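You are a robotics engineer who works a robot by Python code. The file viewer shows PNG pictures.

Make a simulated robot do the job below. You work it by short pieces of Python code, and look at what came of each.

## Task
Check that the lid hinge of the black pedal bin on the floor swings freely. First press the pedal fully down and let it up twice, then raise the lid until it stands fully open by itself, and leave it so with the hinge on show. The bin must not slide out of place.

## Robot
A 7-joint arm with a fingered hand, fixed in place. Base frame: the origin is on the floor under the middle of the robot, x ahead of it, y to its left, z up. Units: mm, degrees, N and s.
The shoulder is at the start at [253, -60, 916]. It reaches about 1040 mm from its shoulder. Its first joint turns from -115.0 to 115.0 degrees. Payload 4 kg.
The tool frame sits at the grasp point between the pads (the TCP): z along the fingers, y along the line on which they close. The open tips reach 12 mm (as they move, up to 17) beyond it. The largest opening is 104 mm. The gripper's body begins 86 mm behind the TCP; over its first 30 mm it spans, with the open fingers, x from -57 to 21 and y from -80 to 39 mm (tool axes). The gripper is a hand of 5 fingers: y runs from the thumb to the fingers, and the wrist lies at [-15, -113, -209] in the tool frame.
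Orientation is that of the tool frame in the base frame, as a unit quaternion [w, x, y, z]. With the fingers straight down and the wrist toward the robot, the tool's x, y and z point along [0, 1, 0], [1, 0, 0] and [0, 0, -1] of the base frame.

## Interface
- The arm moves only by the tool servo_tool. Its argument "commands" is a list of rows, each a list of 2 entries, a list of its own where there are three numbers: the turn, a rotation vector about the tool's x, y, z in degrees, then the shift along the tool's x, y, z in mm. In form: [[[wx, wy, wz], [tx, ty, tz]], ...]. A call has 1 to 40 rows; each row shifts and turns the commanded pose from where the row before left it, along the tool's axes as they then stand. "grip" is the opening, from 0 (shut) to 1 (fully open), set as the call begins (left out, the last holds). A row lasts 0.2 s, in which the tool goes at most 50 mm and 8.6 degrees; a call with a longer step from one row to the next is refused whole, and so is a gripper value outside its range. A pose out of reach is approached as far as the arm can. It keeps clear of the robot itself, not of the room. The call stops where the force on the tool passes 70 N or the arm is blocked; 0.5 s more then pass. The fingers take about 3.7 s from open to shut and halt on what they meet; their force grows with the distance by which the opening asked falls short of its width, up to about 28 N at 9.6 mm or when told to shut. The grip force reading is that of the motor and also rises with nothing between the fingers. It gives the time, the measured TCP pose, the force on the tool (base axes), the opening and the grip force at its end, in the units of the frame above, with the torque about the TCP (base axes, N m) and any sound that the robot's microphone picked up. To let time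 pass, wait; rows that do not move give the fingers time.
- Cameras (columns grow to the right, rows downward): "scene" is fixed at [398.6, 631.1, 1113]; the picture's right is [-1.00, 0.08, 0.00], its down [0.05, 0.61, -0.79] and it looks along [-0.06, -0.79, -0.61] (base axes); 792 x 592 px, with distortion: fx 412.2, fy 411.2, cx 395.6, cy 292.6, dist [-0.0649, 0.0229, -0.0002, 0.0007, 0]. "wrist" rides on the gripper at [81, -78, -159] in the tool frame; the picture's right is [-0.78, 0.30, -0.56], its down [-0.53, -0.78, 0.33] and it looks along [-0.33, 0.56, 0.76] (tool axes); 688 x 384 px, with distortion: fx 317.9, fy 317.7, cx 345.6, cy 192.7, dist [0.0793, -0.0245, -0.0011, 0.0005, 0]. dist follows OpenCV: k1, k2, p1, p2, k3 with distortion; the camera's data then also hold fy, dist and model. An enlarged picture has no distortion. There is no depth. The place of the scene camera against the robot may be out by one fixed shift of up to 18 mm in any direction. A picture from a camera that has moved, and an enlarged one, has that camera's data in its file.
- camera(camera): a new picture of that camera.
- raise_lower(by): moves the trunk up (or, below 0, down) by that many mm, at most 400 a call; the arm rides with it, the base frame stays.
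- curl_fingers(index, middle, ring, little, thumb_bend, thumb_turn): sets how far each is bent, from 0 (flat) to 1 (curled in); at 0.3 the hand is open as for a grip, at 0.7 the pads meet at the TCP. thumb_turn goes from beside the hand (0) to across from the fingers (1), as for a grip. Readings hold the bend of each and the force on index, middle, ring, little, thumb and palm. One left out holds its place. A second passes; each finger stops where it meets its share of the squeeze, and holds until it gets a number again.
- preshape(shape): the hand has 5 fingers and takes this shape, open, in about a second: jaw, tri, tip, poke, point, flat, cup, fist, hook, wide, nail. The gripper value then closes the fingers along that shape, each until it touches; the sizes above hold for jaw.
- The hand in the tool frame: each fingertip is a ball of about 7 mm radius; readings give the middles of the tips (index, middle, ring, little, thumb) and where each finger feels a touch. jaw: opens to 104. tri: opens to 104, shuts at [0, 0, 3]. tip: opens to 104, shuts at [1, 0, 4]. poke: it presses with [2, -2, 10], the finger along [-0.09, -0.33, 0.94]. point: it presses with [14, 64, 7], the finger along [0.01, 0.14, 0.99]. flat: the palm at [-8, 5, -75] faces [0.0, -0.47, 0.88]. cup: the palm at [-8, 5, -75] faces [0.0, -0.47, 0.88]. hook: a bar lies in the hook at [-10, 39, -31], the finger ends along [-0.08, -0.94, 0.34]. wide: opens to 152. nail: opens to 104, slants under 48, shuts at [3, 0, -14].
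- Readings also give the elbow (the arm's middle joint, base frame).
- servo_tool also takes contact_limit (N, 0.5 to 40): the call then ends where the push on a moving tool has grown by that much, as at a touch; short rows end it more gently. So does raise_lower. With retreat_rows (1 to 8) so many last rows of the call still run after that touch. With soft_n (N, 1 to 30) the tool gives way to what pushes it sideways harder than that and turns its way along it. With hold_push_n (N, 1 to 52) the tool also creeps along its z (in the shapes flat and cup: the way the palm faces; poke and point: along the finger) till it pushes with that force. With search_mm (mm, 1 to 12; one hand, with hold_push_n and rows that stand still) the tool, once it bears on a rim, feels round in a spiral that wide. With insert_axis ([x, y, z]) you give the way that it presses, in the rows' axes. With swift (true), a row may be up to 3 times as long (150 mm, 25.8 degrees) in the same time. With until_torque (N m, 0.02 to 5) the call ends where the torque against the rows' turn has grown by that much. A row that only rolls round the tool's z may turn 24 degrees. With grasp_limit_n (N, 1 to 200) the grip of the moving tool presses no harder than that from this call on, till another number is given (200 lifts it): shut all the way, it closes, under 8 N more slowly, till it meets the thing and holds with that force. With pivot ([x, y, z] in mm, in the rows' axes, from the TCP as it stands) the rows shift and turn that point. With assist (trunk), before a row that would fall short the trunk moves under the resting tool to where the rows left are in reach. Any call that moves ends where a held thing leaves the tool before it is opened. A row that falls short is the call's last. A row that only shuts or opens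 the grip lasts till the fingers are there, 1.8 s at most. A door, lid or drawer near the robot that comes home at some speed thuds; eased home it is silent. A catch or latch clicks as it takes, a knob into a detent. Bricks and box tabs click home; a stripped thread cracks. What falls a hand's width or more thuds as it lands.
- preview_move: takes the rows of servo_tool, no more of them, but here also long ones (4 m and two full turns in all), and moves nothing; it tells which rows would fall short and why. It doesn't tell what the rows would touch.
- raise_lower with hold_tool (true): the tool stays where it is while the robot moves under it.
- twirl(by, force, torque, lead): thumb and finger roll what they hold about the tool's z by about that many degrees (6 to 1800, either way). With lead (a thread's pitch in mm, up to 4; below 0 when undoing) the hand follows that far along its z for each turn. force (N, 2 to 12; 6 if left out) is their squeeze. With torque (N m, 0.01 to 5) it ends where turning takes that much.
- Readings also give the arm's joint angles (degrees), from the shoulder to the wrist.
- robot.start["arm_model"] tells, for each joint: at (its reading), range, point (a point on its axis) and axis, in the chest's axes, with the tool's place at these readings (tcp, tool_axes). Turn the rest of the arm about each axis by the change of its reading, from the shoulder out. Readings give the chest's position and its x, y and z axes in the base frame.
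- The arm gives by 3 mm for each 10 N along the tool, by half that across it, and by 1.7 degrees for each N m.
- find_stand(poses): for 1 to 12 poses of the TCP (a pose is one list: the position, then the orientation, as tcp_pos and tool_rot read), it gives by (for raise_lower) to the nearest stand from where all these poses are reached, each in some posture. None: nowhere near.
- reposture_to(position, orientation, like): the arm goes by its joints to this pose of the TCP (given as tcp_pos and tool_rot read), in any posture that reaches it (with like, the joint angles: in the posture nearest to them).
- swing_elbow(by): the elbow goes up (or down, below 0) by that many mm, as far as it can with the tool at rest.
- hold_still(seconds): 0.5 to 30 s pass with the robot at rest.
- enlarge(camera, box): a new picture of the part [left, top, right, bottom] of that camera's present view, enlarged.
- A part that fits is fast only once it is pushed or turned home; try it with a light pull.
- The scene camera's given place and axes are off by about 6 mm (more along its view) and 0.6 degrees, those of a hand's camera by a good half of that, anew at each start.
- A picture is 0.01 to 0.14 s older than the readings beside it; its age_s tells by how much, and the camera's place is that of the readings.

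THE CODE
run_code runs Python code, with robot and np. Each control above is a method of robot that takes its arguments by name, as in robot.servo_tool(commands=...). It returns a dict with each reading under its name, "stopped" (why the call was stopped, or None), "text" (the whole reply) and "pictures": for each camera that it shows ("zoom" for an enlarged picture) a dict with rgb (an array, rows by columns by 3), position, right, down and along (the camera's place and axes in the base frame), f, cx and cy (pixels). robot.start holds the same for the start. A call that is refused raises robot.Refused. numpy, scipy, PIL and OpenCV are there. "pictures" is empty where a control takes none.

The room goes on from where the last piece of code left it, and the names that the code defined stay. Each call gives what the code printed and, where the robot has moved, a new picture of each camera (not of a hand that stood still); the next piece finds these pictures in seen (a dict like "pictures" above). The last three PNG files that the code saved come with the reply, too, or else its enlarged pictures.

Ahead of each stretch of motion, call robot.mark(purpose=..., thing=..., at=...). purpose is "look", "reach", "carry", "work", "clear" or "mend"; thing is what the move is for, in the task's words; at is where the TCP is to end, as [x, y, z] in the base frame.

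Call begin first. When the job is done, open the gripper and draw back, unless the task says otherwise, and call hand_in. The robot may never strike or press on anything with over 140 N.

Request:
begin()

```text
The code runs in /workdir/runs/start0.
time: 0.0
tcp_pos: [598.1, -432.3, 819.7]
tool_rot: [0.0, 0.707, 0.707, 0.0]
wrist_force: [0.1, -0.9, -0.6]
moment: [-0.01, 0.04, -0.02]
opening: 103.9
gripper_force: 0.0
shape: jaw
bend: [0.3, 0.3, 0.3, 0.3, 0.3, 0.97]
finger forces: [0.0, 0.1, 0.0, 0.0, 0.1, 0.1]
fingertips: [[6.7, 58.2, 3.1], [-10.3, 59.0, 3.8], [-27.5, 59.0, -0.6], [-42.9, 57.2, -19.1], [0.0, -58.6, 2.2]]
joint angles: [57.2, 20.3, -2.5, 121.2, -115.4, -36.0, 67.2]
elbow: [354.8, -215.2, 1298.2]
trunk travel left (down, up): [-451.0, 459.0]
chest position: [253.6, -1.6, 914.2]
chest axes: [[1.0, 0.0, -0.0009], [0.0, 1.0, 0.0008], [0.0009, -0.0008, 1.0]]
at 0 s; pictures: scene, wrist
```

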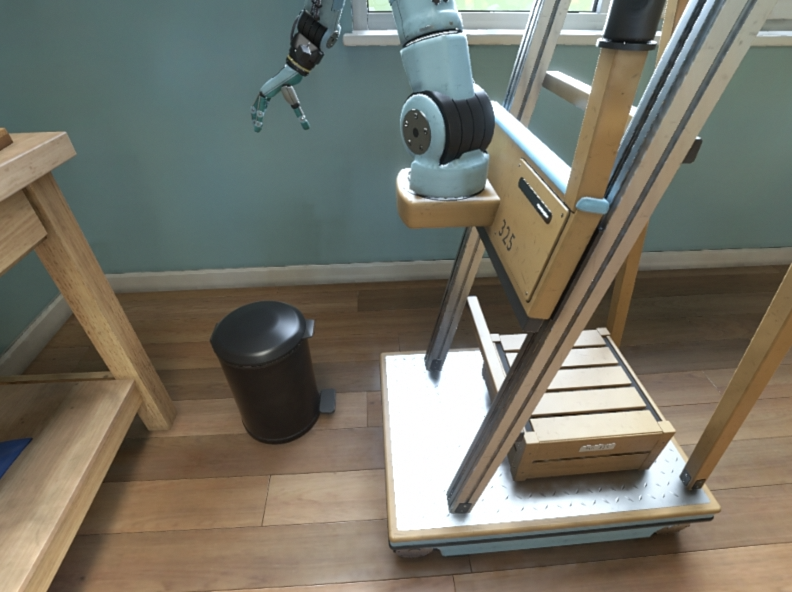

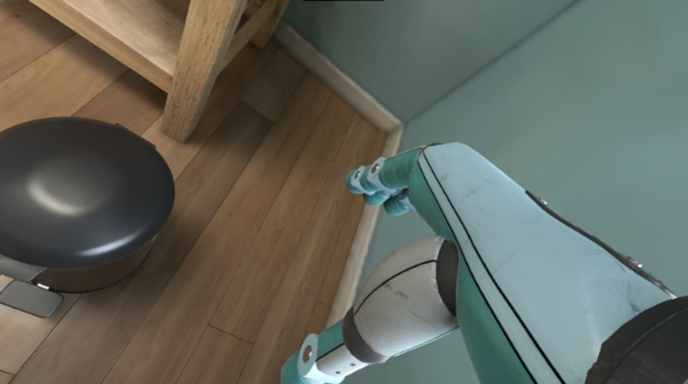

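```python
import json
print({k:v for k,v in robot.start.items() if k not in('pictures','text')})
for k,p in robot.start['pictures'].items():
    print(k,{a:b for a,b in p.items() if a!='rgb'})
z1=robot.enlarge(camera='scene',box=[190,280,390,460])
print({a:b for a,b in z1['pictures']['zoom'].items() if a!='rgb'})
z2=robot.enlarge(camera='wrist',box=[0,100,220,330])
print({a:b for a,b in z2['pictures']['zoom'].items() if a!='rgb'})
```

```text
{'stopped': None, 'time': 0.0, 'tcp_pos': [598.1, -432.3, 819.7], 'tool_rot': [0.0, 0.707, 0.707, 0.0], 'wrist_force': [0.1, -0.9, -0.6], 'moment': [-0.01, 0.04, -0.02], 'opening': 103.9, 'gripper_force': 0.0, 'shape': 'jaw', 'bend': [0.3, 0.3, 0.3, 0.3, 0.3, 0.97], 'finger forces': [0.0, 0.1, 0.0, 0.0, 0.1, 0.1], 'fingertips': [[6.7, 58.2, 3.1], [-10.3, 59.0, 3.8], [-27.5, 59.0, -0.6], [-42.9, 57.2, -19.1], [0.0, -58.6, 2.2]], 'joint angles': [57.2, 20.3, -2.5, 121.2, -115.4, -36.0, 67.2], 'elbow': [354.8, -215.2, 1298.2], 'trunk travel left (down, up)': [-451.0, 459.0], 'chest position': [253.6, -1.6, 914.2], 'chest axes': [[1.0, 0.0, -0.0009], [0.0, 1.0, 0.0008], [0.0009, -0.0008, 1.0]], 'arm_model': {'at': [57.17, 20.32, -2.49, 121.24, -115.43, -35.97, 67.21], 'range': [[-112.0, 112.0], [-18.0, 155.0], [-147.0, 147.0], [2.0, 147.0], [-164.0, 164.0], [-115.0, 115.0], [-172.0, 172.0]], 'point': [[-0.7, -59.3, -99.4], [-0.8, -59.2, 0.6], [23.0, -96.2, 120.0], [97.5, -215.1, 384.6], [150.6, -307.2, 315.4], [228.9, -445.9, 115.4], [271.1, -446.0, 59.6]], 'axis': [[0.0009, -0.0008, -1.0], [0.8402, 0.5422, 0.0003], [0.1874, -0.291, 0.9382], [0.8616, 0.5074, -0.0148], [0.3062, -0.5426, -0.7822], [-0.7356, 0.3866, -0.5562], [0.6027, -0.0012, -0.7979]], 'slides': [False, False, False, False, False, False, False], 'tcp': [342.6, -431.2, -93.7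], 'tool_axes': [[0.0001, 1.0, -0.0014], [1.0, -0.0001, 0.0011], [0.0011, -0.0014, -1.0]]}}
scene {'position': array([ 398.6,  631.1, 1113. ]), 'right': array([-0.9971,  0.0766,  0.    ]), 'down': array([ 0.0465,  0.6053, -0.7947]), 'along': array([-0.0608, -0.7923, -0.607 ]), 'f': 412.2, 'cx': 395.6, 'cy': 292.6, 'fy': 411.2, 'dist': array([-0.0649,  0.0229, -0.0002,  0.0007,  0.    ]), 'model': 'radial', 'age_s': 0.061}
wrist {'position': array([ 518.5, -351.7,  977.6]), 'right': array([ 0.2978, -0.7766,  0.5551]), 'down': array([-0.7772, -0.5348, -0.3314]), 'along': array([ 0.5543, -0.3327, -0.7629]), 'f': 317.9, 'cx': 345.6, 'cy': 192.7, 'fy': 317.7, 'dist': array([ 0.0793, -0.0245, -0.0011,  0.0005,  0.    ]), 'model': 'radial', 'age_s': 0.017}
{'position': array([ 398.6,  631.1, 1113. ]), 'right': array([-0.9971,  0.0766,  0.    ]), 'down': array([ 0.0465,  0.6053, -0.7947]), 'along': array([-0.0608, -0.7923, -0.607 ]), 'f': 1309.4, 'cx': 739.9, 'cy': 40.6, 'age_s': 0.061}
{'position': array([ 518.5, -351.7,  977.6]), 'right': array([ 0.2978, -0.7766,  0.5551]), 'down': array([-0.7772, -0.5348, -0.3314]), 'along': array([ 0.5543, -0.3327, -0.7629]), 'f': 538.5, 'cx': 572.0, 'cy': 154.2, 'age_s': 0.017}
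at 0 s; pictures: 002_zoom.png, 003_zoom.png
```

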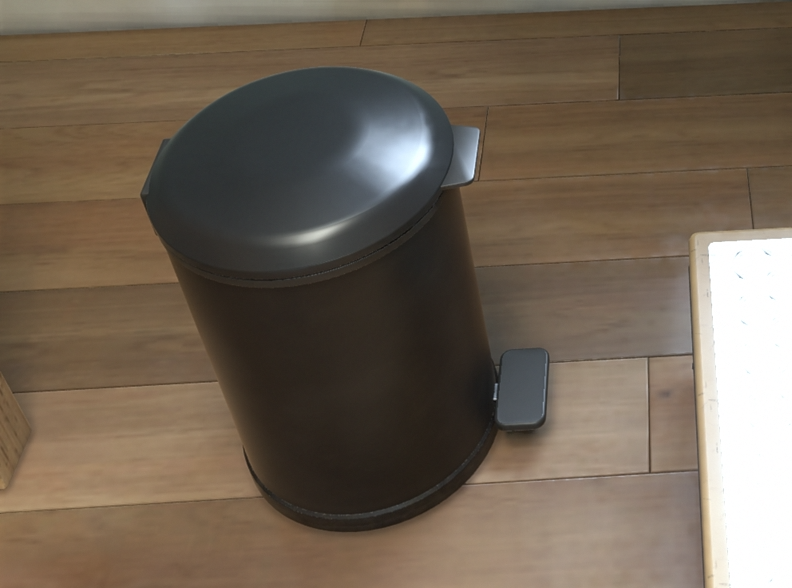

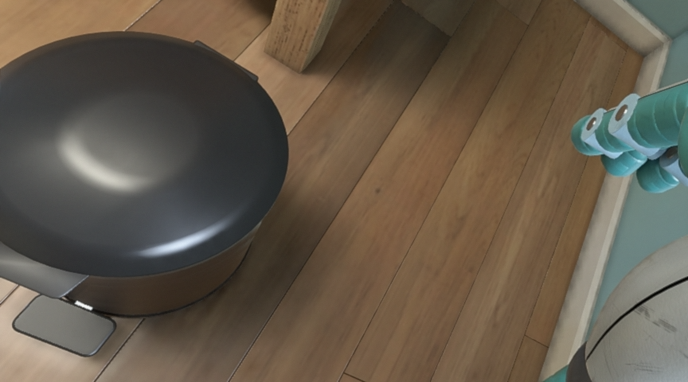

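```python
from PIL import Image
import cv2
Z={}
def zoom(cam,box,name,save=True):
    p=robot.enlarge(camera=cam,box=box)['pictures']['zoom']
    Z[name]=p
    if save: Image.fromarray(p['rgb']).save(name+'.png')
    print(name,p['rgb'].shape,p['f'],p['cx'],p['cy'])
    return p
Z['s1']=z1['pictures']['zoom'];Z['w1']=z2['pictures']['zoom']
zoom('scene',[290,370,370,430],'sped')
zoom('scene',[270,300,350,360],'stab')
zoom('wrist',[0,245,130,325],'wped')
```

```text
sped (588, 792, 3) 3933.7 1028.5 -742.3
stab (588, 792, 3) 3989.9 1230.0 -72.2
wped (382, 688, 3) 1558.9 1656.0 -245.0
at 0 s; pictures: sped.png, stab.png, wped.png
```

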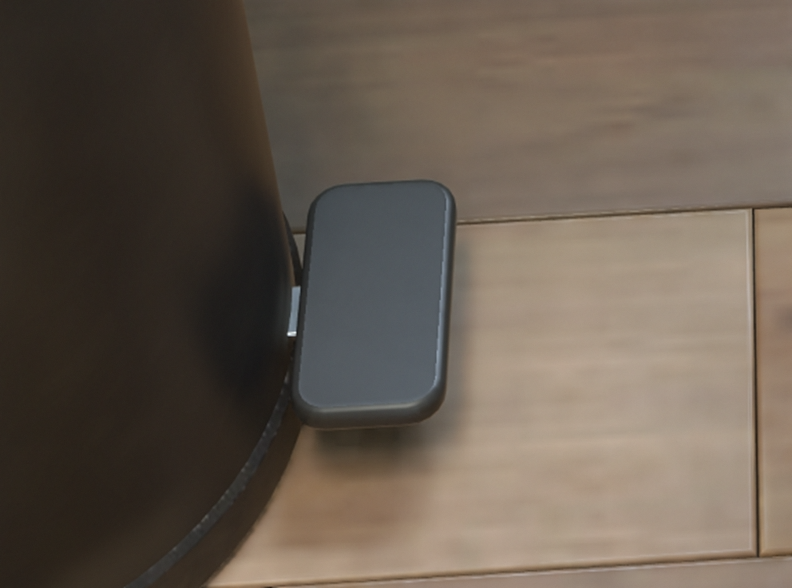

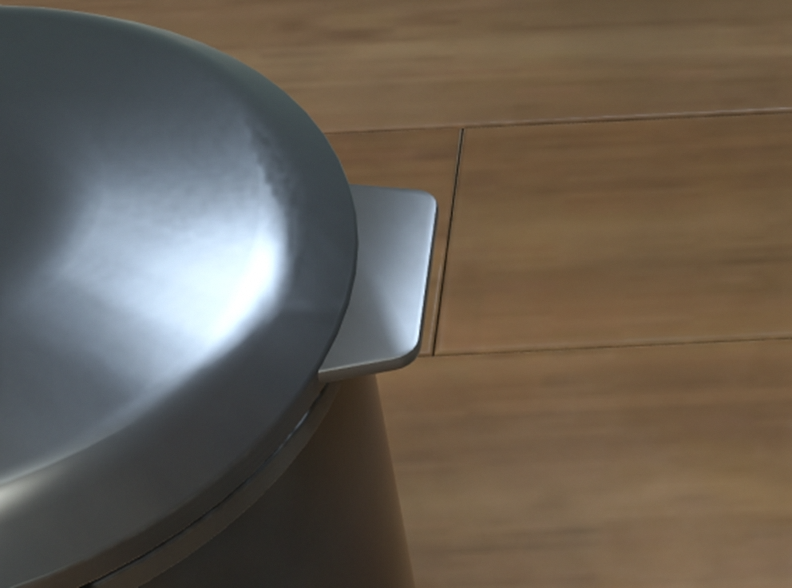

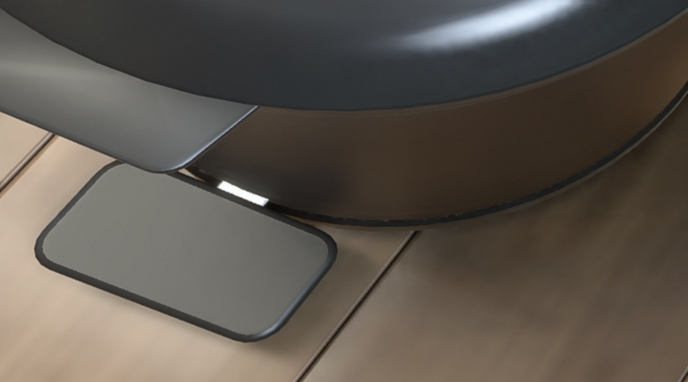

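```python
np.set_printoptions(precision=1,suppress=True)
def ray(p,u,v):
    if 'dist' in p:
        K=np.array([[p['f'],0,p['cx']],[0,p['fy'],p['cy']],[0,0,1]])
        x,y=cv2.undistortPoints(np.array([[[u,v]]],float),K,np.array(p['dist']))[0,0]
    else:
        x,y=(u-p['cx'])/p['f'],(v-p['cy'])/p['f']
    d=x*np.array(p['right'])+y*np.array(p['down'])+np.array(p['along'])
    return np.array(p['position'],float),d/np.linalg.norm(d)
def tri(*rays):
    A=np.zeros((3,3));b=np.zeros(3)
    for o,d in rays:
        M=np.eye(3)-np.outer(d,d);A+=M;b+=M@o
    X=np.linalg.solve(A,b)
    return X,[round(float(np.linalg.norm(np.cross(X-o,d))),1) for o,d in rays]
def atz(p,u,v,z):
    o,d=ray(p,u,v);return o+d*(z-o[2])/d[2]
def proj(p,X):
    X=np.atleast_2d(X)-p['position']
    c=np.c_[X@p['right'],X@p['down'],X@p['along']]
    if 'dist' in p:
        K=np.array([[p['f'],0,p['cx']],[0,p['fy'],p['cy']],[0,0,1]])
        return cv2.projectPoints(c,np.zeros(3),np.zeros(3),K,np.array(p['dist']))[0][:,0]
    return np.c_[c[:,0]/c[:,2]*p['f']+p['cx'],c[:,1]/c[:,2]*p['f']+p['cy']]
S,W=Z['sped'],Z['wped']
print('pedal centre',tri(ray(S,374,294),ray(W,186,243)))
print('pedal -y,-x corner',tri(ray(S,441,186),ray(W,256,334)))
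print('pedal -y,+x corner',tri(ray(S,321,191),ray(W,329,247)))
print('pedal +y,-x corner',tri(ray(S,428,397),ray(W,42,251)))
print('lever',tri(ray(S,294,310),ray(W,243,194)))
T=Z['stab']
print('tab -y outer',tri(ray(T,433,195),ray(W,165,170)))
print('tab -y root',tri(ray(T,352,185),ray(W,254,106)))
print('hinge -y',tri(ray(Z['s1'],164,139),ray(Z['w1'],259,76)))
print('hinge +y',tri(ray(Z['s1'],141,194),ray(Z['w1'],197,40)))
for uv in [(692,235),(702,580)]: print('platform', [atz(Z['s1'],*uv,z) for z in (0,100,150)])
zoom('scene',[200,290,330,385],'slid')
zoom('wrist',[0,105,190,300],'wlid')
zoom('scene',[230,390,340,460],'sbase')
```

```text
pedal centre (array([ 543.8, -198.5,   64.6]), [5.5, 5.5])
pedal -y,-x corner (array([ 523.3, -241.4,   64.9]), [6.0, 6.0])
pedal -y,+x corner (array([ 562.8, -242.1,   65. ]), [6.5, 6.5])
pedal +y,-x corner (array([ 524. , -159.5,   61.1]), [6.4, 6.4])
lever (array([ 569.6, -201.1,   55.6]), [6.8, 6.8])
tab -y outer (array([ 552. , -233.1,  369.4]), [6.0, 6.0])
tab -y root (array([ 575.2, -239.2,  369.1]), [6.0, 6.0])
hinge -y (array([ 815.6, -235.7,  369.9]), [6.9, 6.9])
hinge +y (array([ 815.3, -169. ,  369.5]), [7.7, 7.7])
platform [array([ 371.9, -451.6,    0. ]), array([ 374.3, -354.3,  100. ]), array([ 375.5, -305.7,  150. ])]
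platform [array([383.4, -18.3,   0. ]), array([384.7,  40.1, 100. ]), array([385.4,  69.2, 150. ])]
slid (588, 792, 3) 2446.3 1182.0 21.5
wlid (382, 688, 3) 636.7 676.4 171.7
sbase (588, 792, 3) 2884.3 1183.3 -648.9
at 0 s; pictures: slid.png, wlid.png, sbase.png
```

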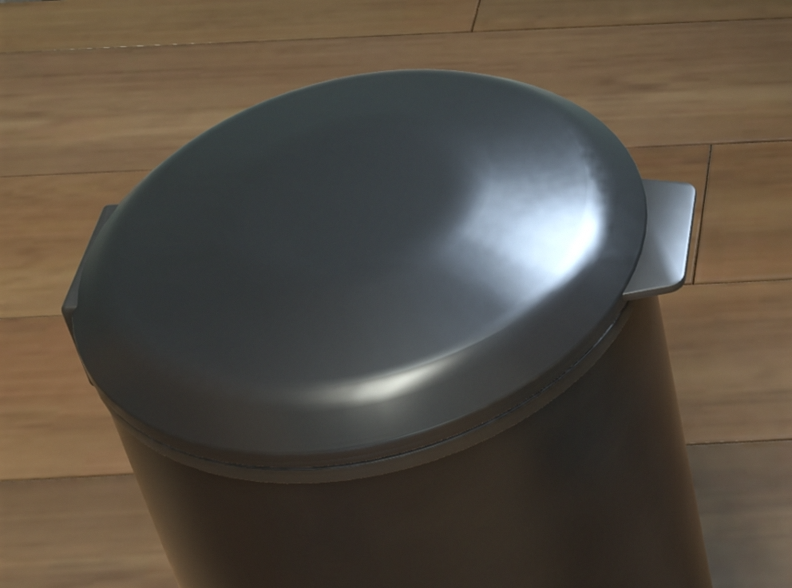

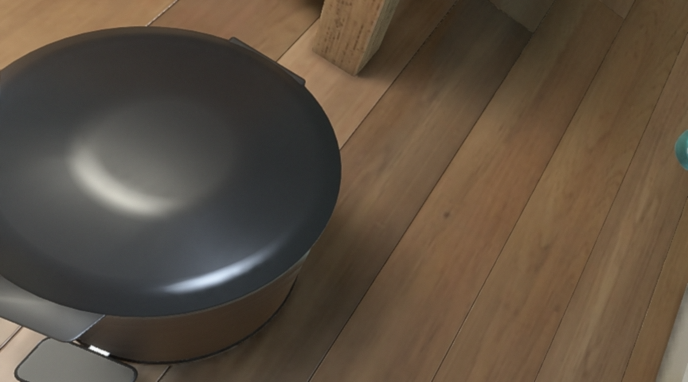

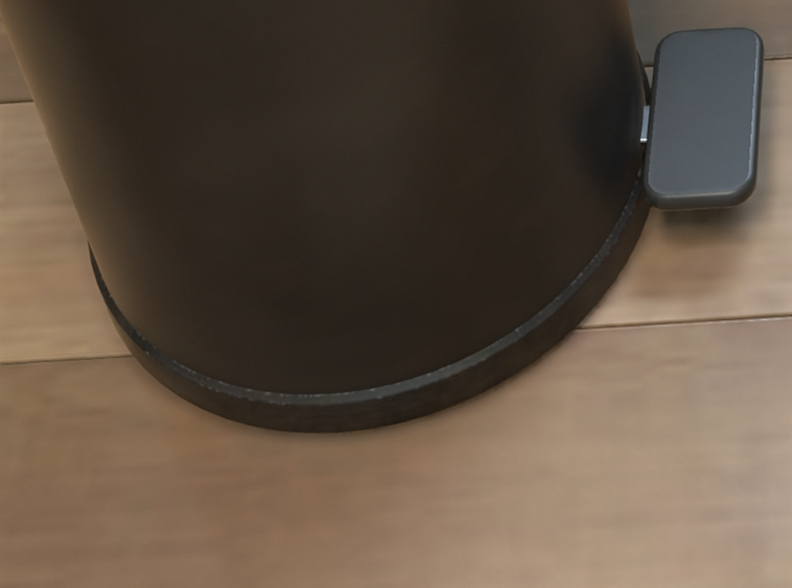

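```python
from scipy.spatial.transform import Rotation as Rot
def Rq(q): return Rot.from_quat([q[1],q[2],q[3],q[0]]).as_matrix()
def qR(R):
    x,y,z,w=Rot.from_matrix(R).as_quat();return [float(w),float(x),float(y),float(z)]
st=robot.start
def tips(r): return np.array(r['tcp_pos'])+np.array(r['fingertips'])@Rq(r['tool_rot']).T
def draw(p,pts,name,rad=None,lines=()):
    im=np.ascontiguousarray(p['rgb']).copy()
    if len(pts):
      for X,uv in zip(pts,proj(p,np.array(pts,float))):
        r=3 if rad is None else int(rad*p['f']/((X-p['position'])@p['along']))
        cv2.circle(im,(int(round(uv[0])),int(round(uv[1]))),r,(255,0,0),1)
    for L in lines:
        cv2.polylines(im,[np.round(proj(p,np.array(L,float))).astype(np.int32)],False,(255,255,0),1)
    Image.fromarray(im).save(name)
p=zoom('scene',[235,65,325,140],'shand',False)
draw(p,tips(st),'shand.png',7)
print(tips(st),proj(p,tips(st)))
zoom('scene',[120,370,240,460],'sleg')
zoom('wrist',[130,80,260,160],'wleg')
```

```text
shand (588, 792, 3) 3036.8 1267.1 1726.3
[[ 656.3 -425.6  816.6]
 [ 657.1 -442.6  815.9]
 [ 657.1 -459.8  820.3]
 [ 655.3 -475.2  838.8]
 [ 539.5 -432.3  817.5]] [[242.5 537.4]
 [250.2 524.6]
 [257.1 496.2]
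 [260.  426.3]
 [602.  520.7]]
sleg (588, 792, 3) 2544.9 1763.6 -485.0
wleg (382, 688, 3) 1529.8 1050.6 534.1
at 0 s; pictures: shand.png, sleg.png, wleg.png
```

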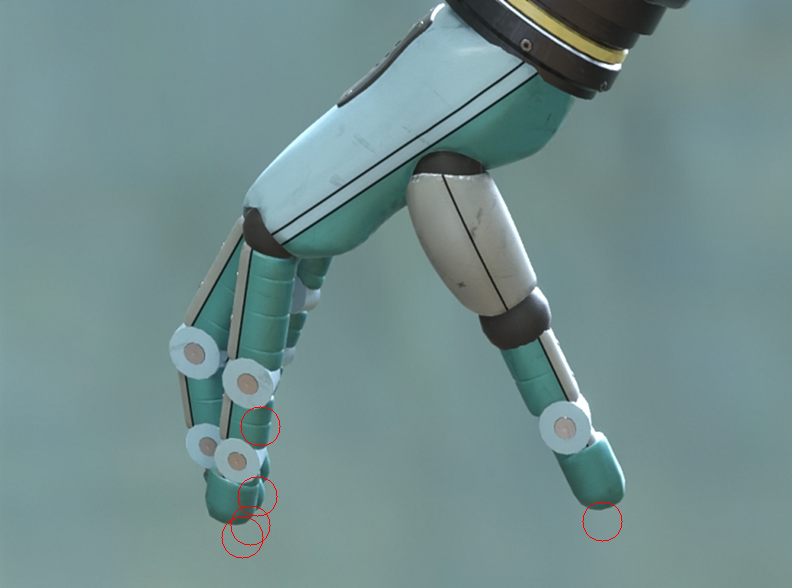

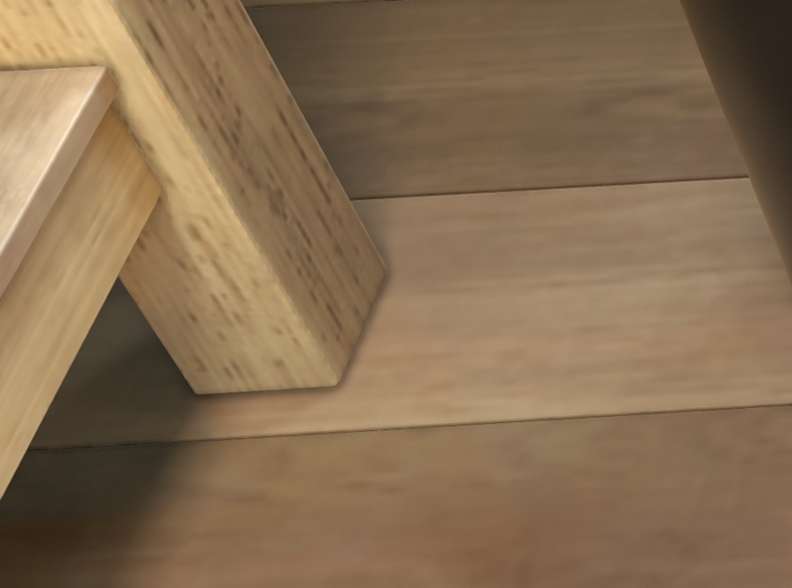

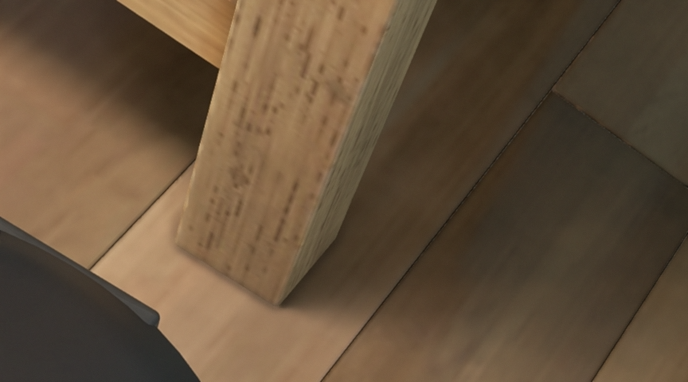

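```python
from scipy.optimize import least_squares
print(tri(ray(Z['sleg'],386,272),ray(Z['wleg'],280,305)),atz(Z['sleg'],386,272,0),atz(Z['wleg'],280,305,0))
print(tri(ray(Z['sleg'],338,386),ray(Z['wleg'],176,241)),atz(Z['sleg'],338,386,0),atz(Z['wleg'],176,241,0))
def corr(p,c):
    # c: shift (camera axes), rot (camera axes, deg)
    q=dict(p);M=np.c_[p['right'],p['down'],p['along']]
    M2=M@Rot.from_rotvec(np.radians(c[3:])).as_matrix()
    q['position']=np.array(p['position'])+M@c[:3];q['right'],q['down'],q['along']=M2.T
    return q
obs=[ # name, [(img,u,v)], fixedz
('pedc',[('sped',374,294),('wped',186,243)],None),
('ped--',[('sped',441,186),('wped',256,334)],None),
('ped+-',[('sped',321,191),('wped',329,247)],None),
('ped-+',[('sped',428,397),('wped',42,251)],None),
('tab-o',[('stab',433,195),('wped',165,170)],None),
('tab-r',[('stab',352,185),('wped',254,106)],None),
('h-',[('slid',105,206),('wlid',305,79)],None),
('h+',[('slid',62,308),('wlid',233,38)],None),
('leg1',[('sleg',386,272),('wleg',280,305)],0),
('leg2',[('sleg',338,386),('wleg',176,241)],0)]
known=[(tips(st)[0],'shand',236,503),(tips(st)[4],'shand',601,488)]
def cam(n,x): return corr(Z[n],x[:6] if n[0]=='s' else x[6:12])
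def bundle():
    X0=[tri(*[ray(Z[n],u,v) for n,u,v in o])[0] for _,o,_ in obs]
    def res(x):
        r=list(x[:3]/10)+list(x[3:6]/0.4)+list(x[6:9]/2.5)+list(x[9:12]/0.25)
        for i,(nm,o,fz) in enumerate(obs):
            X=x[12+3*i:15+3*i]
            for n,u,v in o:
                p=cam(n,x);r+=list((proj(p,X)[0]-[u,v])/p['f']/0.0012)
            if fz is not None:r.append((X[2]-fz)/0.5)
        for X,n,u,v in known:
            p=cam(n,x);r+=list((proj(p,X)[0]-[u,v])/p['f']*np.linalg.norm(X-p['position'])/1.5)
        return np.array(r)
    s=least_squares(res,np.r_[np.zeros(12),np.ravel(X0)])
    print('cost',s.cost,np.round(s.x[:12],2).tolist())
    P={nm:s.x[12+3*i:15+3*i] for i,(nm,_,_) in enumerate(obs)}
    for k,v in P.items():print(k,v)
    return s.x[:12],P
CX,P=bundle()
C=lambda n:cam(n,CX)
def circ(pts):
    pts=np.array(pts)[:,:2];A=np.c_[2*pts,np.ones(len(pts))];s=np.linalg.lstsq(A,(pts**2).sum(1),rcond=None)[0]
    r=np.sqrt(s[2]+s[0]**2+s[1]**2);return s[:2],r,np.linalg.norm(pts-s[:2],axis=1)-r
print('base',circ([atz(C('sbase'),u,v,0) for u,v in [(130,354),(180,399),(250,425),(320,433),(400,425),(480,398),(550,355),(600,307),(635,250)]]))
zl=P['tab-r'][2]
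print('lid w',circ([atz(C('wlid'),u,v,zl) for u,v in [(0,68),(60,37),(140,26),(220,38),(300,83),(341,170),(310,250),(240,299),(150,317),(60,305),(0,276)]]))
print('tab',[atz(C('stab'),u,v,zl) for u,v in [(437,193),(418,357),(319,373),(352,185)]])
```

```text
(array([1030.8, -216.6,   16.4]), [7.3, 7.3]) [1048.9 -231.6    0. ] [1031.2 -215.2    0. ]
(array([1029.7, -148.9,   18.4]), [7.4, 7.4]) [1049.  -164.1    0. ] [1030.9 -146.2    0. ]
cost 8.175639665943535 [7.78, 6.8, 1.81, -0.12, -0.22, -0.32, 1.8, -4.92, 2.61, 0.04, 0.12, 0.16]
pedc [ 547.  -196.3   49.7]
ped-- [ 525.8 -239.8   49.5]
ped+- [ 565.6 -240.6   49.3]
ped-+ [ 526.4 -156.8   46.7]
tab-o [ 554.4 -231.   357.1]
tab-r [ 578.1 -237.3  356.7]
h- [ 821.5 -233.5  358.1]
h+ [ 820.8 -167.3  357. ]
leg1 [1040.3 -215.6   -0.1]
leg2 [1039.7 -147.1    0.1]
base (array([ 696.3, -203.3]), np.float64(125.52227120826163), array([ 0.4,  0.4, -0.7, -0.8, -0. ,  0.5,  0.6,  0.5, -0.9]))
lid w (array([ 696.4, -199.5]), np.float64(124.82010406134145), array([ 0.6,  1.5, -0.2, -1. , -0.9,  0.1,  1. ,  1. , -0.5, -0.9, -0.7]))
tab [array([ 554.4, -232.2,  356.7]), array([ 553.6, -164.9,  356.7]), array([ 579.7, -160.5,  356.7]), array([ 578.8, -237.3,  356.7])]
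at 0 s; pictures: none, as the robot has not moved
```

```python
AM=st['arm_model']
def fk(q,chest=np.array(st['chest position'])):
    R=np.eye(3);t=np.zeros(3);pts=[]
    for i in range(7):
        a=np.array(AM['axis'][i]);a/=np.linalg.norm(a);p=np.array(AM['point'][i])
        pts.append(R@p+t+chest)
        Ri=Rot.from_rotvec(a*np.radians(q[i]-AM['at'][i])).as_matrix()
        t=t+R@(p-Ri@p);R=R@Ri
    return R@np.array(AM['tcp'])+t+chest,R@np.array(AM['tool_axes']).T,np.array(pts)
sc=corr(st['pictures']['scene'],CX[:6])
for nm,uv in dict(pl_far=(382,354),pl_near=(390,541),railR=(433,372),railL=(460,510)).items():
    print(nm,[atz(sc,*uv,z) for z in (80,100,120,140)])
print('table corner',[atz(sc,67,132,z) for z in (700,750,800,850)])
R0=Rq(st['tool_rot'])
fd=np.array([-0.09,-0.33,0.94]);fd/=np.linalg.norm(fd)
def Rz(a):return Rot.from_euler('z',a,degrees=True).as_matrix()
def Ry(a):return Rot.from_euler('y',a,degrees=True).as_matrix()
def Rx(a):return Rot.from_euler('x',a,degrees=True).as_matrix()
def align(a,b):
    v=np.cross(a,b);return Rot.from_rotvec(v/np.linalg.norm(v)*np.arctan2(np.linalg.norm(v),a@b)).as_matrix()
Rv=align(R0@fd,np.array([0,0,-1.]))@R0
def rows_from(p,R,poses):
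    rows=[]
    for p2,R2 in poses:
        rows.append([np.degrees(Rot.from_matrix(R.T@R2).as_rotvec()).tolist(),(R.T@(p2-p)).tolist()]);p,R=p2,R2
    return rows
PT=np.array([2,-2,10.])
for yaw in (0,-25,20):
    Rp=Rz(yaw)@Rv
    poses=[(np.array([510,-290,420.])-Rp@PT,Rp),(np.array([535,-198,120.])-Rp@PT,Rp),(np.array([543,-198,50.])-Rp@PT,Rp),(np.array([543,-198,10.])-Rp@PT,Rp)]
    print(yaw,'wrist',poses[-1][0]+Rp@[-15,-113,-209],'cam',poses[-1][0]+Rp@[81,-78,-159])
    print(robot.preview_move(commands=rows_from(np.array(st['tcp_pos']),R0,poses))['text'])
    print(robot.find_stand(poses=[list(map(float,p))+qR(R) for p,R in poses])['text'])
```

```text
pl_far [array([ 366. , -357.5,   80. ]), array([ 366.5, -338.1,  100. ]), array([ 367. , -318.8,  120. ]), array([ 367.5, -299.5,  140. ])]
pl_near [array([374.8, 244.5,  80. ]), array([375.1, 252.1, 100. ]), array([375.4, 259.7, 120. ]), array([375.7, 267.3, 140. ])]
railR [array([ 202.9, -264.5,   80. ]), array([ 206.6, -247. ,  100. ]), array([ 210.3, -229.5,  120. ]), array([ 213.9, -211.9,  140. ])]
railL [array([199.5, 185.3,  80. ]), array([203.2, 194. , 100. ]), array([206.9, 202.8, 120. ]), array([210.7, 211.5, 140. ])]
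table corner [array([1457.8, -914.3,  700. ]), array([1326.6, -723.8,  750. ]), array([1195.4, -533.3,  800. ]), array([1064.1, -342.8,  850. ])]
0 wrist [ 366.2 -232.9  177.6] cam [ 414.3 -133.4  150.8]
would fall short: row 2, 3, 4 (row 2: the arm would meet the robot's body; short by 68.0 mm and 0.0 degrees; no clear posture reaches the last pose from here; with assist the robot looks for a place from which the rows are in reach)
fingertips at the last pose, as now bent (base frame): [[596.0, -196.0, 38.0], [598.0, -212.0, 36.0], [597.0, -230.0, 38.0], [589.0, -246.0, 54.0], [485.0, -200.0, 0.0]]
by: None
-25 wrist [ 368.  -155.   177.6] cam [453.7 -85.  150.8]
would fall short: row 2, 3, 4 (row 2: the arm would meet the robot's body; short by 112.0 mm and 0.0 degrees; no clear posture reaches the last pose from here; with assist the robot looks for a place from which the rows are in reach)
fingertips at the last pose, as now bent (base frame): [[592.0, -219.0, 38.0], [586.0, -235.0, 36.0], [578.0, -250.0, 38.0], [564.0, -262.0, 54.0], [490.0, -176.0, 0.0]]
by: None
20 wrist [ 388.8 -291.3  177.6] cam [ 400.  -181.3  150.8]
would fall short: row 2, 3, 4 (row 2: the arm would meet the robot's body; short by 47.0 mm and 0.0 degrees; no clear posture reaches the last pose from here; with assist the robot looks for a place from which the rows are in reach)
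fingertips at the last pose, as now bent (base frame): [[592.0, -177.0, 38.0], [599.0, -192.0, 36.0], [604.0, -209.0, 38.0], [602.0, -227.0, 54.0], [490.0, -219.0, 0.0]]
by: None
at 0 s; pictures: scene, wrist
```

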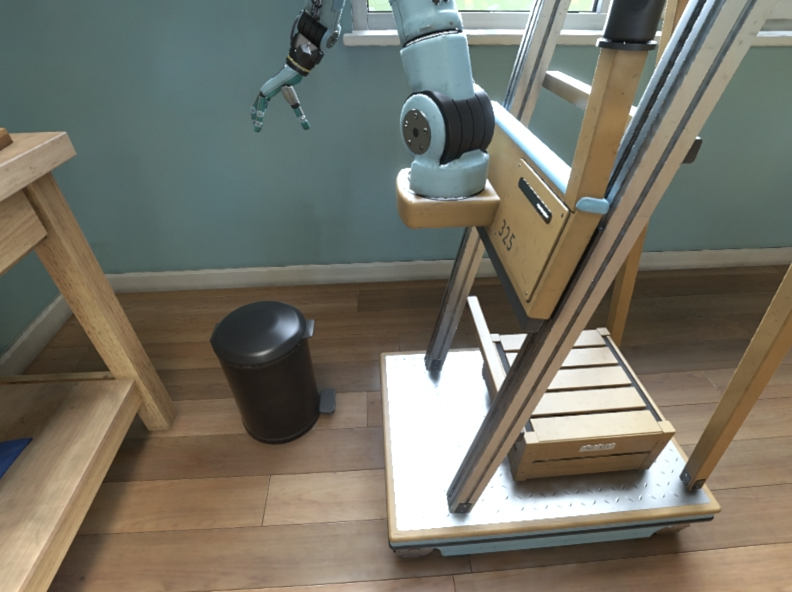

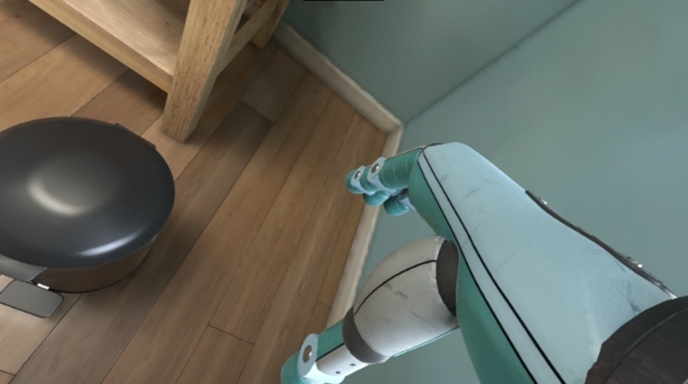

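```python
BC=np.array([696,-200.]);BR=125
hand=[((2,0,3),7.5),((5,15,-36),10),((8,30,-75),14),((-10,31,-77),13),((-28,30,-78),13),((-46,26,-83),13),
      ((-10,15,-25),13),((-28,15,-28),13),((-46,15,-40),13),((-15,-10,-105),40),((-15,-55,-132),45),((-15,-113,-209),55),((81,-78,-159),32),((5,-35,-60),20)]
def clear_body(p,R):
    return [round(float(np.linalg.norm((p+R@np.array(c))[:2]-BC)-BR-r)) for c,r in hand]
for yaw in (-45,-55,-65,-75):
    Rp=Rz(yaw)@Rv
    poses=[(np.array([510,-260,420.])-Rp@PT,Rp),(np.array([535,-198,120.])-Rp@PT,Rp),(np.array([543,-198,50.])-Rp@PT,Rp),(np.array([543,-198,8.])-Rp@PT,Rp)]
    print(yaw,'wrist',poses[-1][0]+Rp@[-15,-113,-209],'cam',poses[-1][0]+Rp@[81,-78,-159],clear_body(*poses[-1]))
    pr=robot.preview_move(commands=rows_from(np.array(st['tcp_pos']),R0,poses));print(pr['text'])
    print(robot.find_stand(poses=[list(map(float,p))+qR(R) for p,R in poses])['text'])
print(pr.keys())
```

```text
-45 wrist [393.3 -97.7 175.6] cam [497.7 -61.3 148.8] [21, 18, 14, 28, 43, 61, 23, 38, 55, 40, 77, 140, 85, 52]
would fall short: row 1, 2, 3, 4 (row 1: joint 4 at its end (1 is at the shoulder); short by 219.0 mm and 25.0 degrees; no clear posture reaches the last pose from here; with assist the robot looks for a place from which the rows are in reach)
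fingertips at the last pose, as now bent (base frame): [[582.0, -235.0, 36.0], [571.0, -248.0, 34.0], [558.0, -259.0, 36.0], [541.0, -265.0, 52.0], [501.0, -160.0, -2.0]]
by: None
-55 wrist [413.  -73.2 175.6] cam [522.1 -55.5 148.8] [21, 19, 15, 31, 47, 65, 25, 41, 60, 38, 71, 130, 69, 47]
would fall short: row 1, 2, 3, 4 (row 1: joint 4 at its end (1 is at the shoulder); short by 241.0 mm and 32.0 degrees; no clear posture reaches the last pose from here; with assist the robot looks for a place from which the rows are in reach)
fingertips at the last pose, as now bent (base frame): [[575.0, -241.0, 36.0], [562.0, -252.0, 34.0], [547.0, -261.0, 36.0], [529.0, -264.0, 52.0], [508.0, -153.0, -2.0]]
by: None
-65 wrist [436.6 -52.6 175.6] cam [547.2 -54.  148.8] [21, 19, 15, 33, 50, 69, 27, 44, 64, 34, 63, 118, 51, 40]
would fall short: row 1, 2, 3, 4 (row 1: joint 4 at its end (1 is at the shoulder); short by 255.0 mm and 40.0 degrees; the last pose is in reach with the trunk moved by -250.0 mm; with assist the robot looks for a place from which the rows are in reach)
fingertips at the last pose, as now bent (base frame): [[567.0, -246.0, 36.0], [552.0, -255.0, 34.0], [536.0, -261.0, 36.0], [518.0, -261.0, 52.0], [516.0, -148.0, -2.0]]
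by: None
-75 wrist [463.5 -36.3 175.6] cam [572.1 -57.  148.8] [21, 19, 16, 34, 52, 71, 29, 47, 66, 30, 54, 104, 32, 33]
would fall short: row 1, 2, 3, 4 (row 1: joint 4 at its end (1 is at the shoulder); short by 265.0 mm and 47.0 degrees; the last pose is in reach with the trunk moved by -200.0 mm; with assist the robot looks for a place from which the rows are in reach)
fingertips at the last pose, as now bent (base frame): [[558.0, -250.0, 36.0], [542.0, -256.0, 34.0], [526.0, -259.0, 36.0], [507.0, -256.0, 52.0], [526.0, -144.0, -2.0]]
by: None
dict_keys(['stopped', 'text', 'would fall short', 'fingertips at the last pose, as now bent (base frame)', 'pictures'])
at 0 s; pictures: scene, wrist
```

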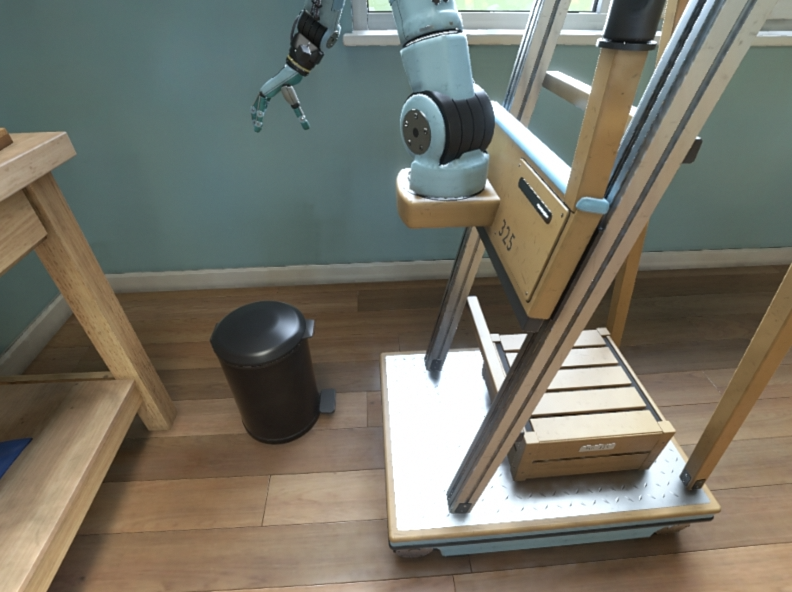

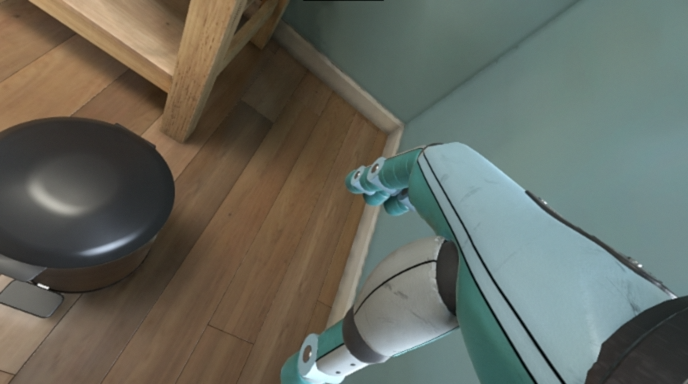

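```python
rng=np.array(AM['range'])
CH0=np.array(st['chest position'])
def ik(p,R,q0,chest,w=0.02):
    def res(q):
        a,B,_=fk(q,chest)
        return np.r_[a-p,np.degrees(Rot.from_matrix(B@R.T).as_rotvec())*4,w*(q-q0)]
    s=least_squares(res,np.clip(q0,rng[:,0]+.01,rng[:,1]-.01),bounds=(rng[:,0],rng[:,1]))
    return s.x,np.linalg.norm(s.fun[:6])
for j4 in (2,20,60,100,130,147):
    q=np.array(AM['at']);q[3]=j4;_,_,pts=fk(q);print(j4,np.linalg.norm(pts[5]-pts[1]))
for yaw in (-55,-65,-75):
  for tilt in (0,10):
    Rp=Rz(yaw)@Ry(tilt)@Rv
    poses=[(np.array([543,-198,70.])-Rp@PT,Rp),(np.array([543,-198,8.])-Rp@PT,Rp)]
    print(yaw,tilt,'wrist',poses[-1][0]+Rp@[-15,-113,-209],clear_body(*poses[-1]),robot.find_stand(poses=[list(map(float,p))+qR(R) for p,R in poses])['text'])
Rp=Rz(-70)@Rv
for dz in (0,-150,-250,-350):
    ch=CH0+[0,0,dz]
    for q0 in ([0,130,0,60,-90,-60,60],[0,130,0,60,-40,-60,60],[0,130,0,60,90,-60,-60]):
        q,e=ik(np.array([543,-198,15.])-Rp@PT,Rp,np.array(q0,float),ch)
        print(dz,q,round(e,1),fk(q,ch)[2][3])
```

```text
2 801.3601185219609
20 801.8788592513321
60 733.3289230087796
100 576.8073374274227
130 413.01172062992674
147 307.49050942494677
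-55 0 wrist [413.  -73.2 175.6] [21, 19, 15, 31, 47, 65, 25, 41, 60, 38, 71, 130, 69, 47] by: None
-55 10 wrist [431.2 -99.3 203.8] [21, 14, 6, 23, 40, 58, 22, 38, 56, 26, 55, 103, 44, 39] by: -200.0
-65 0 wrist [436.6 -52.6 175.6] [21, 19, 15, 33, 50, 69, 27, 44, 64, 34, 63, 118, 51, 40] by: -300.0
-65 10 wrist [450.1 -81.4 203.8] [21, 15, 9, 27, 45, 64, 25, 42, 61, 24, 49, 93, 27, 34] by: -200.0
-75 0 wrist [463.5 -36.3 175.6] [21, 19, 16, 34, 52, 71, 29, 47, 66, 30, 54, 104, 32, 33] by: -200.0
-75 10 wrist [471.7 -67.  203.8] [21, 17, 12, 31, 49, 68, 27, 45, 65, 22, 41, 81, 9, 28] by: -200.0
0 [ 44.5 149.3  29.6  50.4   4.2 -79.5  -9.4] 0.0 [ 400.2 -177.9  532.7]
0 [ 25.7 144.6  19.4  50.4  26.9 -76.1   3. ] 0.0 [ 452.7 -142.5  547.7]
0 [ -5.  141.3   0.2  50.4  64.  -61.1  18.7] 0.0 [486.2 -40.8 559.1]
-150 [ 37.9 125.   18.8  91.9  22.4 -97.3   5. ] 0.0 [ 518.  -251.1  491.2]
-150 [ 16.8 120.3  10.2  91.9  40.9 -86.5  22.4] 0.0 [ 586.5 -154.5  517.2]
-150 [  9.7 119.4   7.   91.9  46.4 -81.7  27.5] 0.0 [ 598.9 -115.1  522.6]
-250 [  31.7  112.    17.   111.    32.  -101.8   14.8] 0.0 [ 581.2 -250.2  470.6]
-250 [  9.4 107.5   7.  110.9  47.5 -86.4  33.1] 0.0 [ 640.9 -120.2  499.7]
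-250 [ 15.3 108.3   9.8 110.9  44.  -90.9  28.7] 0.0 [ 631.  -157.2  494.3]
-350 [ 17.2  97.2  11.9 127.1  45.5 -95.8  30.7] 0.0 [ 652.4 -176.   473. ]
-350 [ -0.6  95.    2.5 127.1  52.7 -80.9  43.6] 0.0 [671.8 -54.8 488.4]
-350 [ 19.3  97.7  13.  127.1  44.4 -97.5  29.1] 0.0 [ 647.6 -189.3  469.9]
at 0 s; pictures: scene, wrist
```

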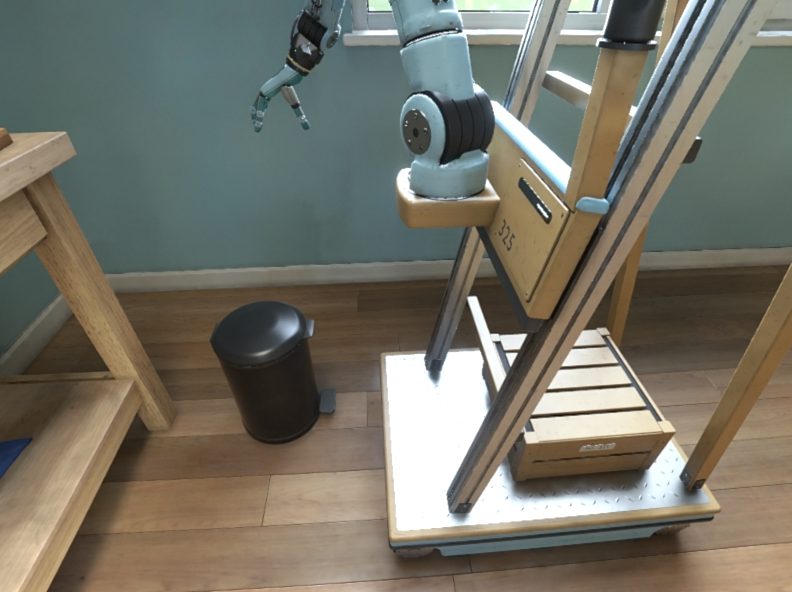

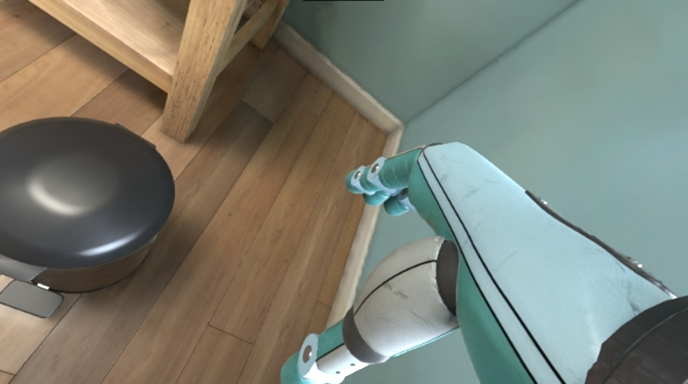

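```python
from scipy.spatial.transform import Slerp
HX,HZ=819.,355.
def d_bin(X):
    r=np.linalg.norm(X[:2]-BC)-BR;h=X[2]-375
    d=np.hypot(max(r,0),max(h,0)) if (r>0 or h>0) else max(r,h)
    t=np.maximum(np.maximum(np.array([554,-238,352])-X,X-np.array([580,-160,358])),0)
    return min(d,np.linalg.norm(t))
def d_sweep(X):
    if X[2]<HZ: return d_bin(X)
    rho=np.hypot(X[0]-HX,X[2]-HZ)
    return min(np.hypot(rho-123,X[1]+200)-125,np.hypot(max(rho-266,0),max(abs(X[1]+200)-38,0)))
def hand_clear(p,R,f=d_bin): 
    d=[f(p+R@np.array(c))-r for c,r in hand];return round(float(min(d))),int(np.argmin(d))
def arm_clear(q,ch,f=d_bin):
    pts=fk(q,ch)[2];L=[pts[1],pts[3],pts[4],pts[5]]
    return round(float(min(f(a+(b-a)*s) for a,b in zip(L,L[1:]) for s in np.linspace(0,1,8))))
def bez(Ps,s):
    Ps=[np.array(p,float) for p in Ps]
    while len(Ps)>1:Ps=[a+(b-a)*s for a,b in zip(Ps,Ps[1:])]
    return Ps[0]
def slerp(Ra,Rb,s): return Ra@Rot.from_rotvec(Rot.from_matrix(Ra.T@Rb).as_rotvec()*s).as_matrix()
def ease(n,k=3):
    v=np.array([min(1,(i+1)/(k+1),(n-i)/(k+1)) for i in range(n)]);return np.cumsum(v)/v.sum()
def sim(poses,q,ch,every=1):
    for i,(p,R) in enumerate(poses):
        q0=q.copy();q0[2]*=0.7
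        q,e=ik(p,R,q0,ch)
        if i%every==0 or i==len(poses)-1:print(i,p+R@PT,q,round(e,1),'elb',fk(q,ch)[2][3],hand_clear(p,R),arm_clear(q,ch))
    return q
def mx(rows):return max(np.linalg.norm(r[0]) for r in rows),max(np.linalg.norm(r[1]) for r in rows)
Rp=Rz(-75)@Rv
p0=np.array(st['tcp_pos']);t0=p0+R0@PT
path1=[]
for s in ease(22):
    R=slerp(R0,Rp,min(1,s/0.92))
    path1.append((bez([t0,(660,-400,620),(520,-230,520),(522,-196,275)],s)-R@PT,R))
q=sim(path1,np.array(AM['at']),CH0)
rows1=rows_from(p0,R0,path1);print(mx(rows1),robot.preview_move(commands=rows1)['text'])
ch=CH0+[0,0,-200]
q2=sim([(np.array([543,-198,z])-Rp@PT,Rp) for z in (70,40,10.)],q,ch);print('sweep',arm_clear(q2,ch,d_sweep))
for z in (200,150,100,60):
    print(z,robot.preview_move(commands=rows_from(p0,R0,path1+[(np.array([540,-198,z])-Rp@PT,Rp)]))['would fall short'])
```

```text
0 [ 598.5 -429.   802.3] [  57.5   21.    -1.4  121.9 -112.9  -34.2   65.7] 0.0 elb [ 353.4 -220.9 1296.5] (444, 0) 638
1 [ 602.7 -426.1  787.6] [  58.2   22.1    0.3  123.5 -107.   -31.3   61.3] 0.0 elb [ 356.3 -227.6 1292.8] (429, 0) 638
2 [ 607.6 -420.6  766.3] [ 58.5  23.8   1.9 126.  -95.7 -27.9  52.5] 0.0 elb [ 362.3 -237.  1286.8] (406, 0) 633
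3 [ 611.5 -411.7  738.9] [ 55.3  26.2  -0.1 129.4 -76.8 -27.2  37.6] 0.0 elb [ 379.4 -244.  1277.9] (377, 0) 600
4 [ 612.8 -401.1  712.5] [ 49.7  28.9  -4.8 132.7 -59.  -30.3  24.7] 0.0 elb [ 405.  -245.8 1267. ] (349, 0) 569
5 [ 611.8 -388.9  686.9] [ 44.9  32.1  -8.3 136.  -44.6 -35.4  15.6] 0.0 elb [ 431.9 -247.6 1253.1] (322, 0) 538
6 [ 608.7 -375.6  661.8] [ 41.5  35.9  -9.8 139.1 -32.8 -41.6   9.5] 0.0 elb [ 457.9 -251.4 1235.7] (295, 0) 509
7 [ 603.9 -361.2  637.1] [ 39.2  40.1  -9.7 142.  -22.9 -48.5   5.7] 0.0 elb [ 483.1 -257.6 1214.2] (269, 0) 480
8 [ 597.7 -346.1  612.6] [ 37.7  44.9  -8.4 144.3 -14.3 -56.    3.6] 0.0 elb [ 508.1 -265.5 1187.5] (243, 0) 452
9 [ 590.4 -330.4  587.9] [ 36.5  50.4  -6.2 146.1  -6.6 -63.8   3. ] 0.0 elb [ 532.8 -273.7 1155. ] (217, 0) 425
10 [ 582.3 -314.5  563.1] [ 35.7  56.4  -3.4 147.    0.6 -71.6   3.6] 0.5 elb [ 555.8 -281.8 1116.7] (191, 0) 398
11 [ 573.6 -298.6  537.8] [ 35.1  62.9  -0.1 147.    7.3 -79.    5. ] 1.4 elb [ 576.4 -288.1 1073. ] (166, 0) 372
12 [ 564.7 -282.9  511.8] [ 34.   69.5   2.8 146.4  13.7 -86.1   7.7] 0.0 elb [ 594.7 -289.  1026.2] (140, 0) 347
13 [ 556.  -267.6  484.9] [ 33.   76.1   5.7 144.6  19.7 -91.8  10.8] 0.0 elb [ 608.3 -286.7  978.2] (114, 0) 323
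14 [ 547.6 -253.   457. ] [ 32.1  82.5   8.5 141.8  25.2 -96.3  13.9] 0.0 elb [ 616.5 -281.9  931.3] (88, 0) 299
15 [ 539.9 -239.4  427.8] [ 31.3  88.6  11.  138.2  30.  -99.6  17. ] 0.0 elb [ 619.8 -275.1  886.6] (63, 0) 275
16 [ 533.2 -226.9  397.1] [  30.6   94.2   13.2  133.6   34.2 -101.8   19.7] 0.0 elb [ 618.9 -267.1  845.1] (43, 0) 253
17 [ 527.8 -215.9  364.7] [  30.    99.5   15.1  128.3   37.8 -102.8   21.9] 0.0 elb [ 614.6 -257.9  806.9] (23, 0) 231
18 [ 524.  -206.5  330.4] [  29.4  104.5   16.6  122.2   40.7 -102.9   23.6] 0.0 elb [ 607.8 -247.7  771.8] (26, 0) 206
19 [ 522.4 -200.6  303.3] [  27.9  107.6   16.1  117.9   40.7 -101.5   23.8] 0.0 elb [ 605.2 -234.7  750.6] (23, 1) 190
20 [ 522.  -197.4  284.6] [  26.7  109.5   15.8  114.7   40.9 -100.1   23.9] 0.0 elb [ 603.4 -224.9  737.1] (24, 2) 179
21 [ 522. -196.  275.] [ 25.8 110.4  15.4 113.1  41.2 -99.2  24.2] 0.0 elb [ 603.3 -218.2  731. ] (20, 2) 174
(np.float64(4.418732713667585), np.float64(35.908540717786465)) would fall short: row 11, 12 (row 11: joint 4 at its end (1 is at the shoulder); short by 11.0 mm and 2.0 degrees; another posture of the arm reaches the last pose; with assist the robot looks for a place from which the rows are in reach)
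fingertips at the last pose, as now bent (base frame): [[537.0, -248.0, 303.0], [521.0, -254.0, 301.0], [504.0, -257.0, 303.0], [486.0, -254.0, 319.0], [504.0, -142.0, 265.0]]
0 [ 543. -198.   70.] [ 24.7 109.4  15.9 110.7  42.1 -96.6  22.3] 0.0 elb [ 609.2 -213.1  538.2] (16, 2) 28
1 [ 543. -198.   40.] [ 23.5 112.5  15.  105.5  42.  -94.2  22. ] 0.0 elb [ 603.  -201.8  517.5] (16, 2) 22
2 [ 543. -198.   10.] [ 22.3 115.6  14.3  99.9  42.  -91.8  21.4] 0.0 elb [ 595.  -190.4  496.8] (16, 2) 9
sweep 0
200 row 11, 12, 13 (row 11: joint 4 at its end (1 is at the shoulder); short by 11.0 mm and 2.0 degrees; another posture of the arm reaches the last pose; with assist the robot looks for a place from which the rows are in reach)
150 row 11, 12, 13, 23 (row 11: joint 4 at its end (1 is at the shoulder); short by 11.0 mm and 2.0 degrees; the last pose is in reach with the trunk moved by -50.0 mm; with assist the robot looks for a place from which the rows are in reach)
100 row 11, 12, 13, 23 (row 11: joint 4 at its end (1 is at the shoulder); short by 11.0 mm and 2.0 degrees; the last pose is in reach with the trunk moved by -100.0 mm; with assist the robot looks for a place from which the rows are in reach)
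60 row 11, 12, 13, 23 (row 11: joint 4 at its end (1 is at the shoulder); short by 11.0 mm and 2.0 degrees; the last pose is in reach with the trunk moved by -150.0 mm; with assist the robot looks for a place from which the rows are in reach)
at 0 s; pictures: scene, wrist
```

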